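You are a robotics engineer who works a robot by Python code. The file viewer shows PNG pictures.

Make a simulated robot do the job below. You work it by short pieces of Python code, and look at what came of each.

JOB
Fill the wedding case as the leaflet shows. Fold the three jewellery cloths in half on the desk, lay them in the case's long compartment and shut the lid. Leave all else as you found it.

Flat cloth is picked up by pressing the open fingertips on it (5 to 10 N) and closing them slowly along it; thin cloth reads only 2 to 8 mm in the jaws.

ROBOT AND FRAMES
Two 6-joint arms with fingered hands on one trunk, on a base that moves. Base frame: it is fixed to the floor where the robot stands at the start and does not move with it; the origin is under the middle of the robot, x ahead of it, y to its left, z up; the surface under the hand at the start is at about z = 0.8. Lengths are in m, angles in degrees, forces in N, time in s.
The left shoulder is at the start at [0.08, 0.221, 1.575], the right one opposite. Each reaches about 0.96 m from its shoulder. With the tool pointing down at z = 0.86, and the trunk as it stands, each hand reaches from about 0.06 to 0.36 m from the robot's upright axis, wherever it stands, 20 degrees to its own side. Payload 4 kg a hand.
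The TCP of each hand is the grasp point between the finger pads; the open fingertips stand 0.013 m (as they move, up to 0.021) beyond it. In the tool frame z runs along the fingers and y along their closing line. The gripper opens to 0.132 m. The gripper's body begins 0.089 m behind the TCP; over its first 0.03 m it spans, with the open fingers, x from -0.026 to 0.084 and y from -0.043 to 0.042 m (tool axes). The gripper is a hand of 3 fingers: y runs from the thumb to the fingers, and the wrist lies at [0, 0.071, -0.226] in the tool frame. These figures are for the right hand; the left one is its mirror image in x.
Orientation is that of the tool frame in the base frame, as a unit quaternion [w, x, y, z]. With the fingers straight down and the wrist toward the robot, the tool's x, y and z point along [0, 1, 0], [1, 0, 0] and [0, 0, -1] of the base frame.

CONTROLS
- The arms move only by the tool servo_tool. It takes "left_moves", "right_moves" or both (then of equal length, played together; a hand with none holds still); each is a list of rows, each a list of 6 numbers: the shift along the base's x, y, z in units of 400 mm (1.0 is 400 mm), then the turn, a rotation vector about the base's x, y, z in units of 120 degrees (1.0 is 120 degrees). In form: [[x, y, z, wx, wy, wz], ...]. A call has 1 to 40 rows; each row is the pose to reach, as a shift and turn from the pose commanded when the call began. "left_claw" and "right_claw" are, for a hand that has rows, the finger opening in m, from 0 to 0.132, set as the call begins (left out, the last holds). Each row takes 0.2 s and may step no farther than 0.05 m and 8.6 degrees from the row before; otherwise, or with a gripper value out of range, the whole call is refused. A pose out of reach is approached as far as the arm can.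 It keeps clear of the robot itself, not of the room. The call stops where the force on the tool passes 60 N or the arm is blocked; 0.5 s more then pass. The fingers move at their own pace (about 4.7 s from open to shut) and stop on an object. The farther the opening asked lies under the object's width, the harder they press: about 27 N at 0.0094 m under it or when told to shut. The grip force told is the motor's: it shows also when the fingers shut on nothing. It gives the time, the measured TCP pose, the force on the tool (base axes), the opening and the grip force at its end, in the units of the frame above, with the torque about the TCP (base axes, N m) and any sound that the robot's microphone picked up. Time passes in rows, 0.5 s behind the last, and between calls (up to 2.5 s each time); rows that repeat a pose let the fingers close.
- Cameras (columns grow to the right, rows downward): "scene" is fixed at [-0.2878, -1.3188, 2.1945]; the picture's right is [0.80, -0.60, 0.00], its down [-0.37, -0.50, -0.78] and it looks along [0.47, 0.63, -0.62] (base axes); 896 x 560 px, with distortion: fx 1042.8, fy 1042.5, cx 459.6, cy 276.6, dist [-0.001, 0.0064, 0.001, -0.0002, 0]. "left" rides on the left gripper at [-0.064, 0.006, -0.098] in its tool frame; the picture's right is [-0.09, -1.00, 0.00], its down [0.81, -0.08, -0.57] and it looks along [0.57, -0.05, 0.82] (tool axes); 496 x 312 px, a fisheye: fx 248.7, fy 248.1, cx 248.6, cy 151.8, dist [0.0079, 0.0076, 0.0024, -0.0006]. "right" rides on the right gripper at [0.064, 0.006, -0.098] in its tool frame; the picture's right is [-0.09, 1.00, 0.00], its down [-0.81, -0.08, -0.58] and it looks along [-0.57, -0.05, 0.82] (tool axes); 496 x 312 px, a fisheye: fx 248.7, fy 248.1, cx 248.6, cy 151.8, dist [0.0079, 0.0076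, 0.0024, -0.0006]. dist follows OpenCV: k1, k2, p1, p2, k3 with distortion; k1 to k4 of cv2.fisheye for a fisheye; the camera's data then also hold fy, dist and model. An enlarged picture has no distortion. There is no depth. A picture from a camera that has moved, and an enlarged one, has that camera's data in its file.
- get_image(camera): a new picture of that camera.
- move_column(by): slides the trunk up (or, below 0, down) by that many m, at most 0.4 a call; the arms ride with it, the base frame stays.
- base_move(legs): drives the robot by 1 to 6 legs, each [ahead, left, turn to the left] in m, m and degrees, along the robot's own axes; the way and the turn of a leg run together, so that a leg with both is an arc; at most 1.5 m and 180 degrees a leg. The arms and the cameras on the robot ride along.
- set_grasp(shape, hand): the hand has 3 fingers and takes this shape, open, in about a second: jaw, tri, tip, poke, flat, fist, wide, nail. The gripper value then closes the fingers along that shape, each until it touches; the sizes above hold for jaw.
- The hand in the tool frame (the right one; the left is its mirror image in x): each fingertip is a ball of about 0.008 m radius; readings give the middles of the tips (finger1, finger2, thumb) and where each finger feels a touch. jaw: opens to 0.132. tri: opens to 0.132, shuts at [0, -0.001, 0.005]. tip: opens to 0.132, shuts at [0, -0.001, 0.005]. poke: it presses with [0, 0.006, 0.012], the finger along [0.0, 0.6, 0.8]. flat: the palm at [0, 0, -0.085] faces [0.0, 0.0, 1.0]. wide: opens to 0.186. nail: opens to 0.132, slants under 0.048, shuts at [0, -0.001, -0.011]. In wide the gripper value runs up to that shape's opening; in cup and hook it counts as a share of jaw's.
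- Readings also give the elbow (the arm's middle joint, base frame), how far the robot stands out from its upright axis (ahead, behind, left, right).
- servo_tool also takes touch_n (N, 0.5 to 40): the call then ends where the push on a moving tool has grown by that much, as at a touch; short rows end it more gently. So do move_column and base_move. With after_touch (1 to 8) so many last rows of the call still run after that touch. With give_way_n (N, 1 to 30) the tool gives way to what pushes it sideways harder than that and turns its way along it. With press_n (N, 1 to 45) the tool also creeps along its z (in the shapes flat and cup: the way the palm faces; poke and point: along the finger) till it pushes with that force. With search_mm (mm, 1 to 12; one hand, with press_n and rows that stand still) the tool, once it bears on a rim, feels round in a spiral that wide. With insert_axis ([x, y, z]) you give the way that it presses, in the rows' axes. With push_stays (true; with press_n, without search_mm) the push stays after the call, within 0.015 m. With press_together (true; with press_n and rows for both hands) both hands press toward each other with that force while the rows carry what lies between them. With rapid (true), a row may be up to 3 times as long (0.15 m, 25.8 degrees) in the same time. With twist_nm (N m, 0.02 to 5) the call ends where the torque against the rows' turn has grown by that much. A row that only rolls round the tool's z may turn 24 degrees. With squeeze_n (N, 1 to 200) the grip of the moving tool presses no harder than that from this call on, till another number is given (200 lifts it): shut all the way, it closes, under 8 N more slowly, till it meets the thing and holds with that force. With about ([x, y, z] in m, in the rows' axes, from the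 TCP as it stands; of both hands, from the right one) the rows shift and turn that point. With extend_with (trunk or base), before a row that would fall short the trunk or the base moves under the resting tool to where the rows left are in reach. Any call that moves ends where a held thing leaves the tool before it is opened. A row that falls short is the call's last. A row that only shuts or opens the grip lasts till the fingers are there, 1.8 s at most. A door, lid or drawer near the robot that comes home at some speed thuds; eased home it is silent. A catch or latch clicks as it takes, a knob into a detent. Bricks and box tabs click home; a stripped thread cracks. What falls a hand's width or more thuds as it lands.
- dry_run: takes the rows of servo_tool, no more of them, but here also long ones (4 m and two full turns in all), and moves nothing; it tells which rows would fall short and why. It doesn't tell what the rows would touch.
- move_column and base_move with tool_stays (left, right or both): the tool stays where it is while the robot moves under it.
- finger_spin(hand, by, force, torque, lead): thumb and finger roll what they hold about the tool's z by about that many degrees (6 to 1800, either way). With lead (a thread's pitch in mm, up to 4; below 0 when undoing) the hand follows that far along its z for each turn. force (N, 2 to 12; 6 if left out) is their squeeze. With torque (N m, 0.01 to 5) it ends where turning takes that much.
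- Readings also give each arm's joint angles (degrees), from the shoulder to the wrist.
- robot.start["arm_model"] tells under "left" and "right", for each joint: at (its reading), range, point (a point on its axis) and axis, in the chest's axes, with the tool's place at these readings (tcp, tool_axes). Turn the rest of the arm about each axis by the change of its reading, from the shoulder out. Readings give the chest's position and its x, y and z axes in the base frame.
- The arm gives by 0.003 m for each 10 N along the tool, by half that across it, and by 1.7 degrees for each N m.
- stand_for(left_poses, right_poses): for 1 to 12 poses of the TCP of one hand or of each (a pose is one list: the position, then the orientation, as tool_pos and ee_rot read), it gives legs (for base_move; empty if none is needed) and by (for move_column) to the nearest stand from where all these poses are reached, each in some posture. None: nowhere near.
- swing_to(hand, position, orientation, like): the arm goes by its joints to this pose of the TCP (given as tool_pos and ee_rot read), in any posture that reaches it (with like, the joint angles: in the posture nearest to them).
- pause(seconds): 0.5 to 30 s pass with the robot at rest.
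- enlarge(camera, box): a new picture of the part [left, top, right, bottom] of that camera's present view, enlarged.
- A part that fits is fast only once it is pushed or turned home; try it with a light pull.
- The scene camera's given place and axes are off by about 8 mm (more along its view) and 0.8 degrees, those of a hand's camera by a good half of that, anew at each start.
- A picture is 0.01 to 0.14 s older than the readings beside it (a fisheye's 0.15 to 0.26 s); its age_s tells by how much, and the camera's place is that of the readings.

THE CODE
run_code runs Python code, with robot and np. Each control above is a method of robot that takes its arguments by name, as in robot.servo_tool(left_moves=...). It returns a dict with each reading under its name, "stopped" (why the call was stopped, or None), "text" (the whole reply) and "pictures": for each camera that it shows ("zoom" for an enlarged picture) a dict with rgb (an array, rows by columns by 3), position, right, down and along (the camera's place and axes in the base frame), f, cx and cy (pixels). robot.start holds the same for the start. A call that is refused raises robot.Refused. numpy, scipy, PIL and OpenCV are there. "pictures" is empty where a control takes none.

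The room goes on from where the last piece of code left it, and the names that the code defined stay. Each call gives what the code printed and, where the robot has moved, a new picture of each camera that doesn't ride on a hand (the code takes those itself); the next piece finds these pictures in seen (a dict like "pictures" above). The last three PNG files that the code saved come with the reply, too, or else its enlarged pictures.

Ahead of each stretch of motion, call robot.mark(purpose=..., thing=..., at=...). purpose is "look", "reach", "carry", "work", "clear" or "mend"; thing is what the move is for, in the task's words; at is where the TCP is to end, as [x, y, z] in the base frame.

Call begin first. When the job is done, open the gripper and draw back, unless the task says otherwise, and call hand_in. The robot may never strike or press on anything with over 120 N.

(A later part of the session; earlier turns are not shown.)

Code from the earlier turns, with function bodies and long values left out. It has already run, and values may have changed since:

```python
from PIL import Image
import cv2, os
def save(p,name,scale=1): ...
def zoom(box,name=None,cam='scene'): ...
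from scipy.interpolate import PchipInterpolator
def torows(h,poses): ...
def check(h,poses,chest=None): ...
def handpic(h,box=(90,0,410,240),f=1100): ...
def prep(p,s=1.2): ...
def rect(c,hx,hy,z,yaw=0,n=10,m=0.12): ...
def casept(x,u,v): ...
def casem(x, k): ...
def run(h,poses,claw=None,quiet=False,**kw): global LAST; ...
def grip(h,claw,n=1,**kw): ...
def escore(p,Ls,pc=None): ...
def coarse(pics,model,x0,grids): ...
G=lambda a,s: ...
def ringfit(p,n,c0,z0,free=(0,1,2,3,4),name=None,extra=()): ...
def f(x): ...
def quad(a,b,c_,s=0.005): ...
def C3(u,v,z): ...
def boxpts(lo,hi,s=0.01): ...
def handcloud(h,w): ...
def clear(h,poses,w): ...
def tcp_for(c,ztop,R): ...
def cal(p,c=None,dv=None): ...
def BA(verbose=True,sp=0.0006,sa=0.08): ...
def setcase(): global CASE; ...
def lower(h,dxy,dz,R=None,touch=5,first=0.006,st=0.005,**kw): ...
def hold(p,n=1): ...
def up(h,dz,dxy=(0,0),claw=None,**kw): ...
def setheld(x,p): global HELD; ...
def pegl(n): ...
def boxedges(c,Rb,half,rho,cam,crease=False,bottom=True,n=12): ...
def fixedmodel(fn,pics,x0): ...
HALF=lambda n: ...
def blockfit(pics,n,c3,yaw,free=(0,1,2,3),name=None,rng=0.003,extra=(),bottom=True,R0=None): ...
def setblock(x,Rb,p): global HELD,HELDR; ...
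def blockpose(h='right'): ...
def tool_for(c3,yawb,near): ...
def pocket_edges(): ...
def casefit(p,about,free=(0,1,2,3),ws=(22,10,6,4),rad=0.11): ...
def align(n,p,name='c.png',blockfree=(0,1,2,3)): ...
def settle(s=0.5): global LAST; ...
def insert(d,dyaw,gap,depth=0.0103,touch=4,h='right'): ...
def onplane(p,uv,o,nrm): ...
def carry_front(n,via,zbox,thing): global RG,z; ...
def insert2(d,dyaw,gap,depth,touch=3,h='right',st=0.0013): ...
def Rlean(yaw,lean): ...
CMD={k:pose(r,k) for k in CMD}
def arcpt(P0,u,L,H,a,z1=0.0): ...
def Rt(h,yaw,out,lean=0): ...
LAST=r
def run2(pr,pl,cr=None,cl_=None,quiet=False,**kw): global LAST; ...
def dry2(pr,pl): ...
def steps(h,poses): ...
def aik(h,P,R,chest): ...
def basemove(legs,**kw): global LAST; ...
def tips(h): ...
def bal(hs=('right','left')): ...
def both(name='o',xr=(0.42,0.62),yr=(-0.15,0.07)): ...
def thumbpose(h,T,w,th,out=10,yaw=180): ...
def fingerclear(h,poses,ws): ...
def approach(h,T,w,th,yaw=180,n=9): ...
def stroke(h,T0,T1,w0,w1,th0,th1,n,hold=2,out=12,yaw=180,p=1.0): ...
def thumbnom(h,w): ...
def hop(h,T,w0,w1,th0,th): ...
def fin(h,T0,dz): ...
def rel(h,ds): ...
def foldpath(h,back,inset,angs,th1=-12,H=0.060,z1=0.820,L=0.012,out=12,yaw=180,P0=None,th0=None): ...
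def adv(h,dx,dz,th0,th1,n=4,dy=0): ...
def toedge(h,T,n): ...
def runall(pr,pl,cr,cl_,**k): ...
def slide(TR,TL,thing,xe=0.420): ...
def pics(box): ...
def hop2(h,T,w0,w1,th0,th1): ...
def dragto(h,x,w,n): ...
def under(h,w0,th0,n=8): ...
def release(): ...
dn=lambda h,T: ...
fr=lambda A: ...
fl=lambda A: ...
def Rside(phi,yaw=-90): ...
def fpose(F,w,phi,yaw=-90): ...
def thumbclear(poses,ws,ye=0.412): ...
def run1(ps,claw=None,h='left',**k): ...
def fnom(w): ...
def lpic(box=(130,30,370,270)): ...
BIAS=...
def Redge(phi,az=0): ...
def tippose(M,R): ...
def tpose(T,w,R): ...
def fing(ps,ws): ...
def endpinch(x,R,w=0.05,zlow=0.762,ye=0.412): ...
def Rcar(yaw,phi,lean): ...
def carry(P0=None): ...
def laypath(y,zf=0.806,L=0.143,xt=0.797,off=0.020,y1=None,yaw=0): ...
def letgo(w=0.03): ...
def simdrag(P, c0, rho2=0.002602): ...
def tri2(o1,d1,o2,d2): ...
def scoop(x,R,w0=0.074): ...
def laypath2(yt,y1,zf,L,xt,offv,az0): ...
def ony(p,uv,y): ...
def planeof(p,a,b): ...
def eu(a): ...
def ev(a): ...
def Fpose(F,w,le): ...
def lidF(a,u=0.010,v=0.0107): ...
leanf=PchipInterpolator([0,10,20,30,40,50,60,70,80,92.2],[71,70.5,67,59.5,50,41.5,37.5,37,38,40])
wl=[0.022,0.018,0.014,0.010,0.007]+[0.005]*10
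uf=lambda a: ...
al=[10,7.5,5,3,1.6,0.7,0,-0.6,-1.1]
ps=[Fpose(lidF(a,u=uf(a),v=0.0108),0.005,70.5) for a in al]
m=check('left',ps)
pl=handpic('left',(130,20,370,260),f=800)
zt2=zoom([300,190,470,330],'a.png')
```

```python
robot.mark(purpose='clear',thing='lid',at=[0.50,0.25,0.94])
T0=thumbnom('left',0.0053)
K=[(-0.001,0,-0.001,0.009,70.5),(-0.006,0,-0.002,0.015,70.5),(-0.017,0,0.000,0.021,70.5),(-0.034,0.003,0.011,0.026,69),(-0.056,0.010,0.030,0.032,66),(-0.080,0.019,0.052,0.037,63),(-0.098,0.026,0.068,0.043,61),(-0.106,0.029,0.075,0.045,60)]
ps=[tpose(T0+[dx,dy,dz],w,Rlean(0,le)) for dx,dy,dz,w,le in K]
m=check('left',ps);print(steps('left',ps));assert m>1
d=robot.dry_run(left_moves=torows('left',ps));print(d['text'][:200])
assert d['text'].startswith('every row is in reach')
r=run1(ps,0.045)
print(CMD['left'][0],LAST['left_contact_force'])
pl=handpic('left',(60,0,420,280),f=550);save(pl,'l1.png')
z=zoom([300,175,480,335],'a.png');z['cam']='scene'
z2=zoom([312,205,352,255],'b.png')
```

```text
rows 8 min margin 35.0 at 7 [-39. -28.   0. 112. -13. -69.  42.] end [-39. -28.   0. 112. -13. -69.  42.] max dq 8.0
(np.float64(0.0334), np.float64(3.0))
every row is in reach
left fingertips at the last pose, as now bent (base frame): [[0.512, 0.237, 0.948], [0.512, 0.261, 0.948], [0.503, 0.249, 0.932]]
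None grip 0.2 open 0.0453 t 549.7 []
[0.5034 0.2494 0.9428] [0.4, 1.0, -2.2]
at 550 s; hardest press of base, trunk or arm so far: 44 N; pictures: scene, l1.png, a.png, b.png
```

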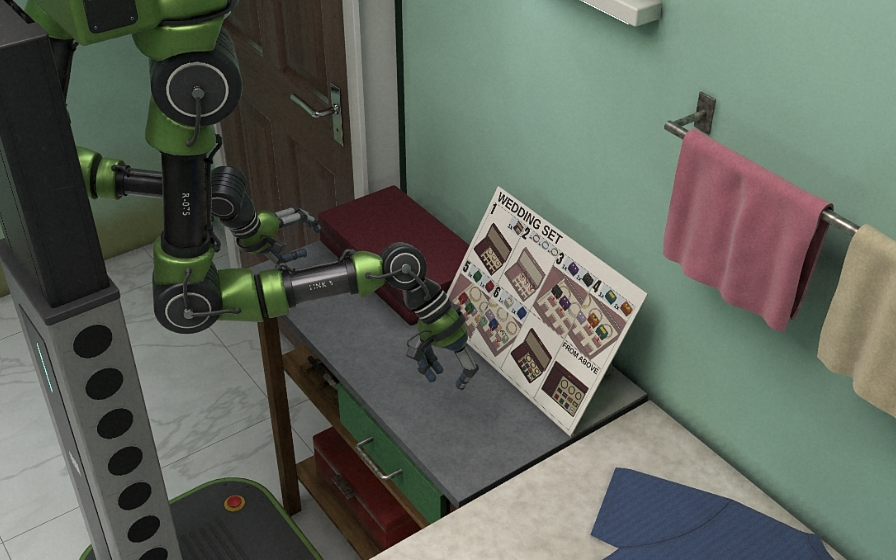

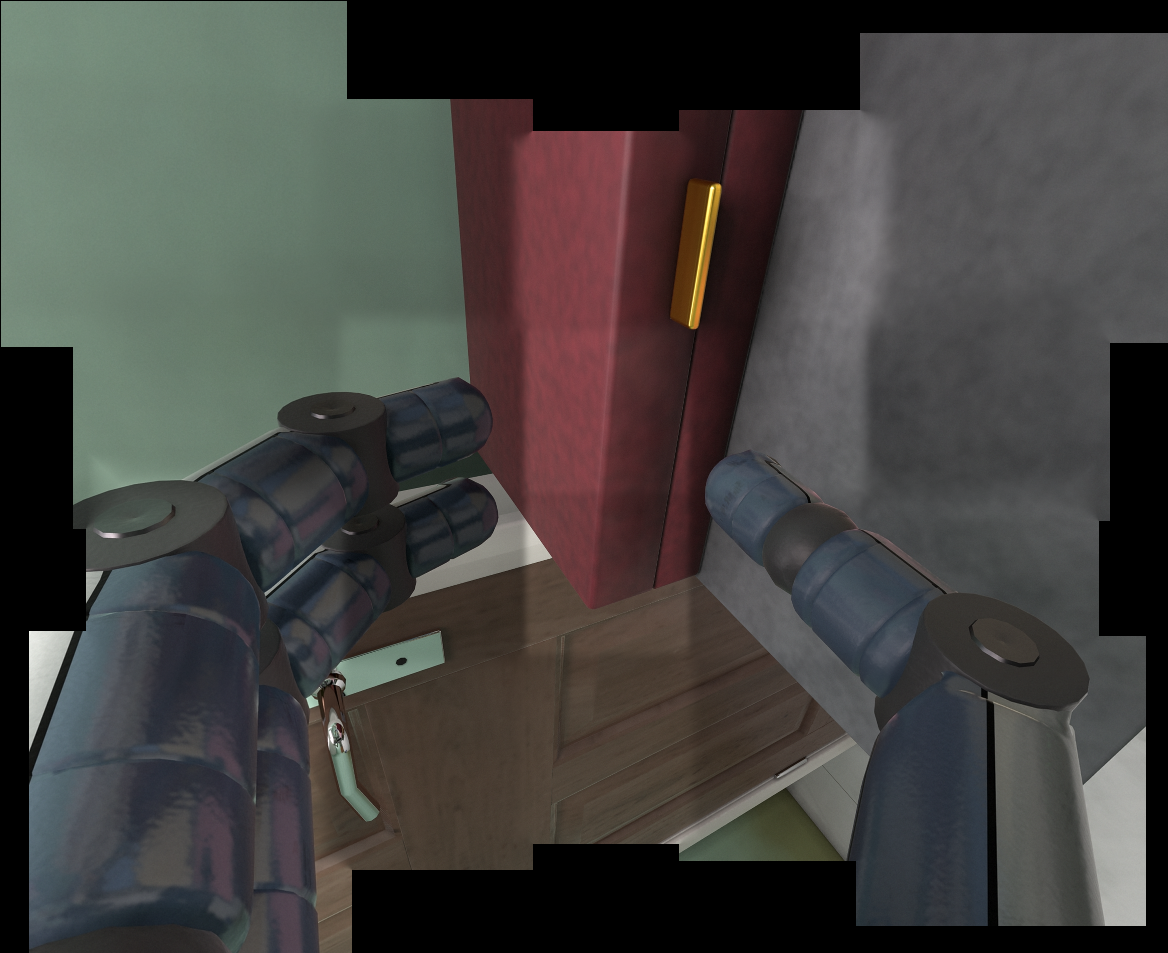

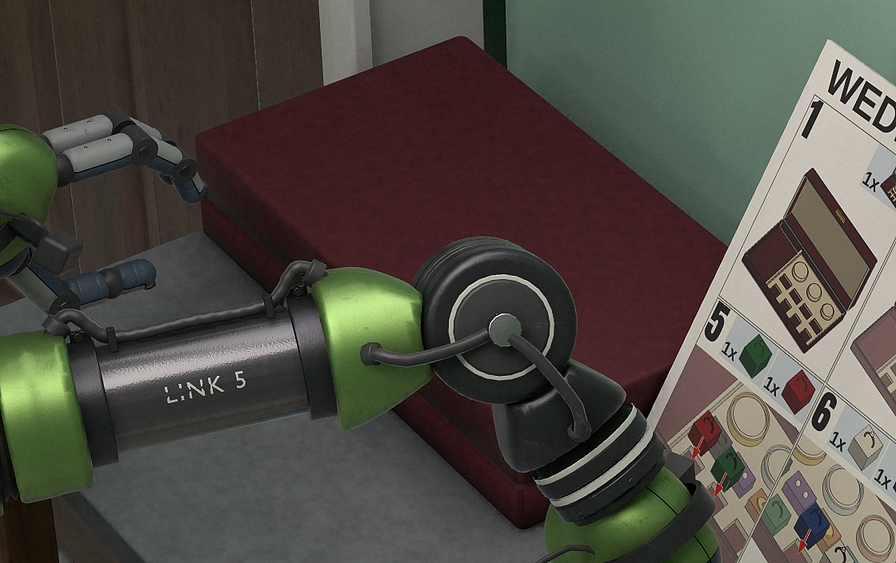

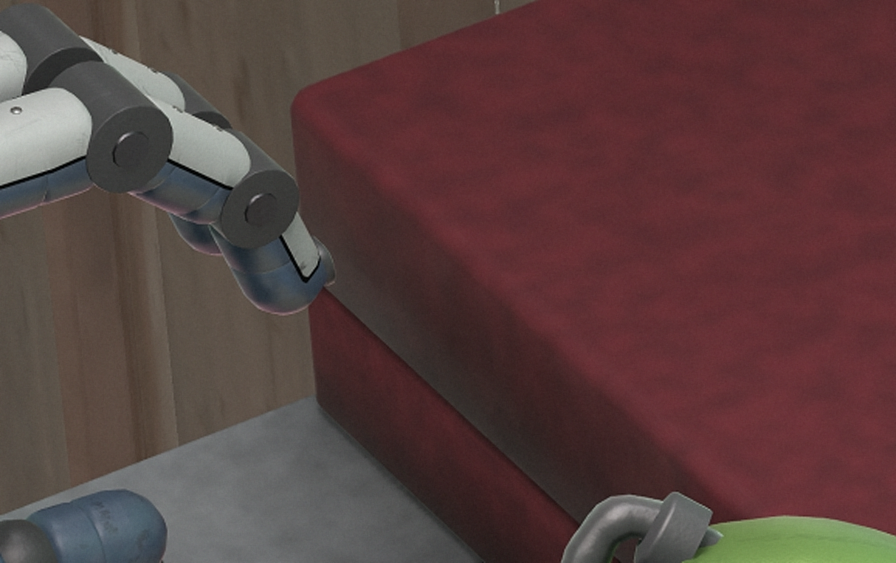

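```python
s0=robot.start['pictures']['scene']['rgb'];s1=robot.get_image(camera='scene')['pictures']['scene']['rgb']
Image.fromarray(s0).save('a.png')
a=cv2.GaussianBlur(s0.astype(np.float32),(0,0),1.2);b=cv2.GaussianBlur(s1.astype(np.float32),(0,0),1.2)
b*=np.median(a.reshape(-1,3),0)/np.median(b.reshape(-1,3),0)
Image.fromarray(np.clip(np.abs(a-b)*4,0,255).astype(np.uint8)).save('b.png')
Image.fromarray(s1).save('c.png')
```

```text
at 550 s; hardest press of base, trunk or arm so far: 44 N; pictures: a.png, b.png, c.png
```

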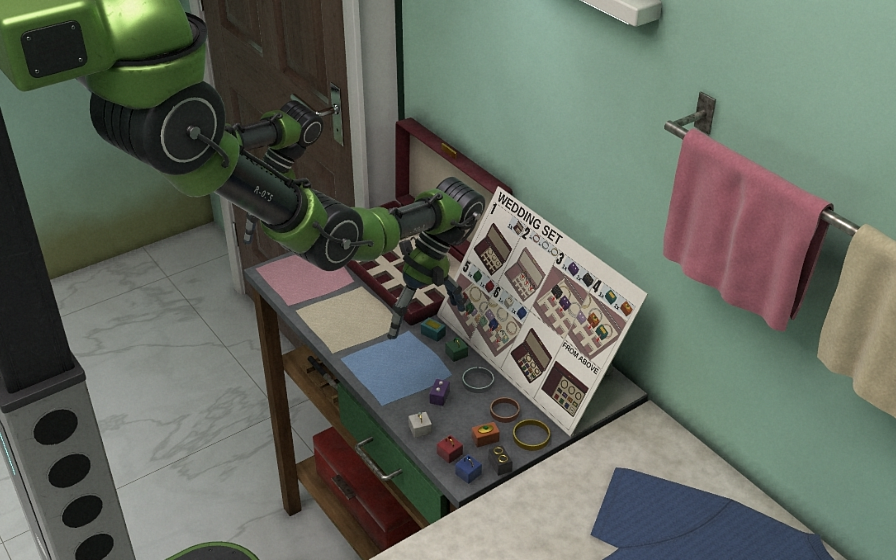

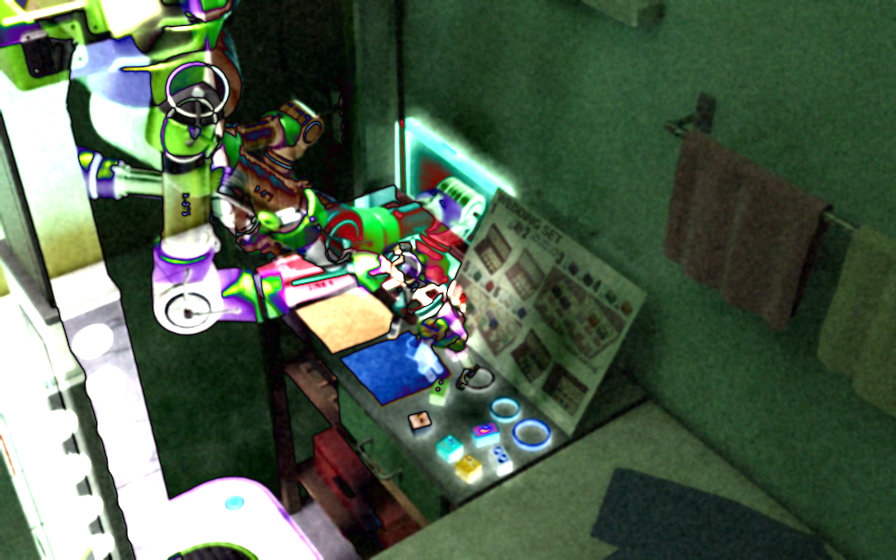

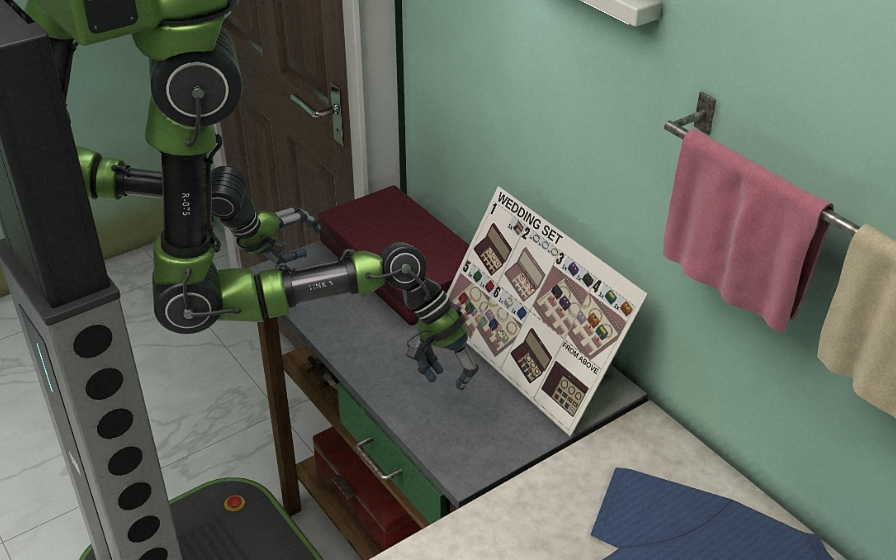

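Request:
hand_in()

```text
Handed in.
```

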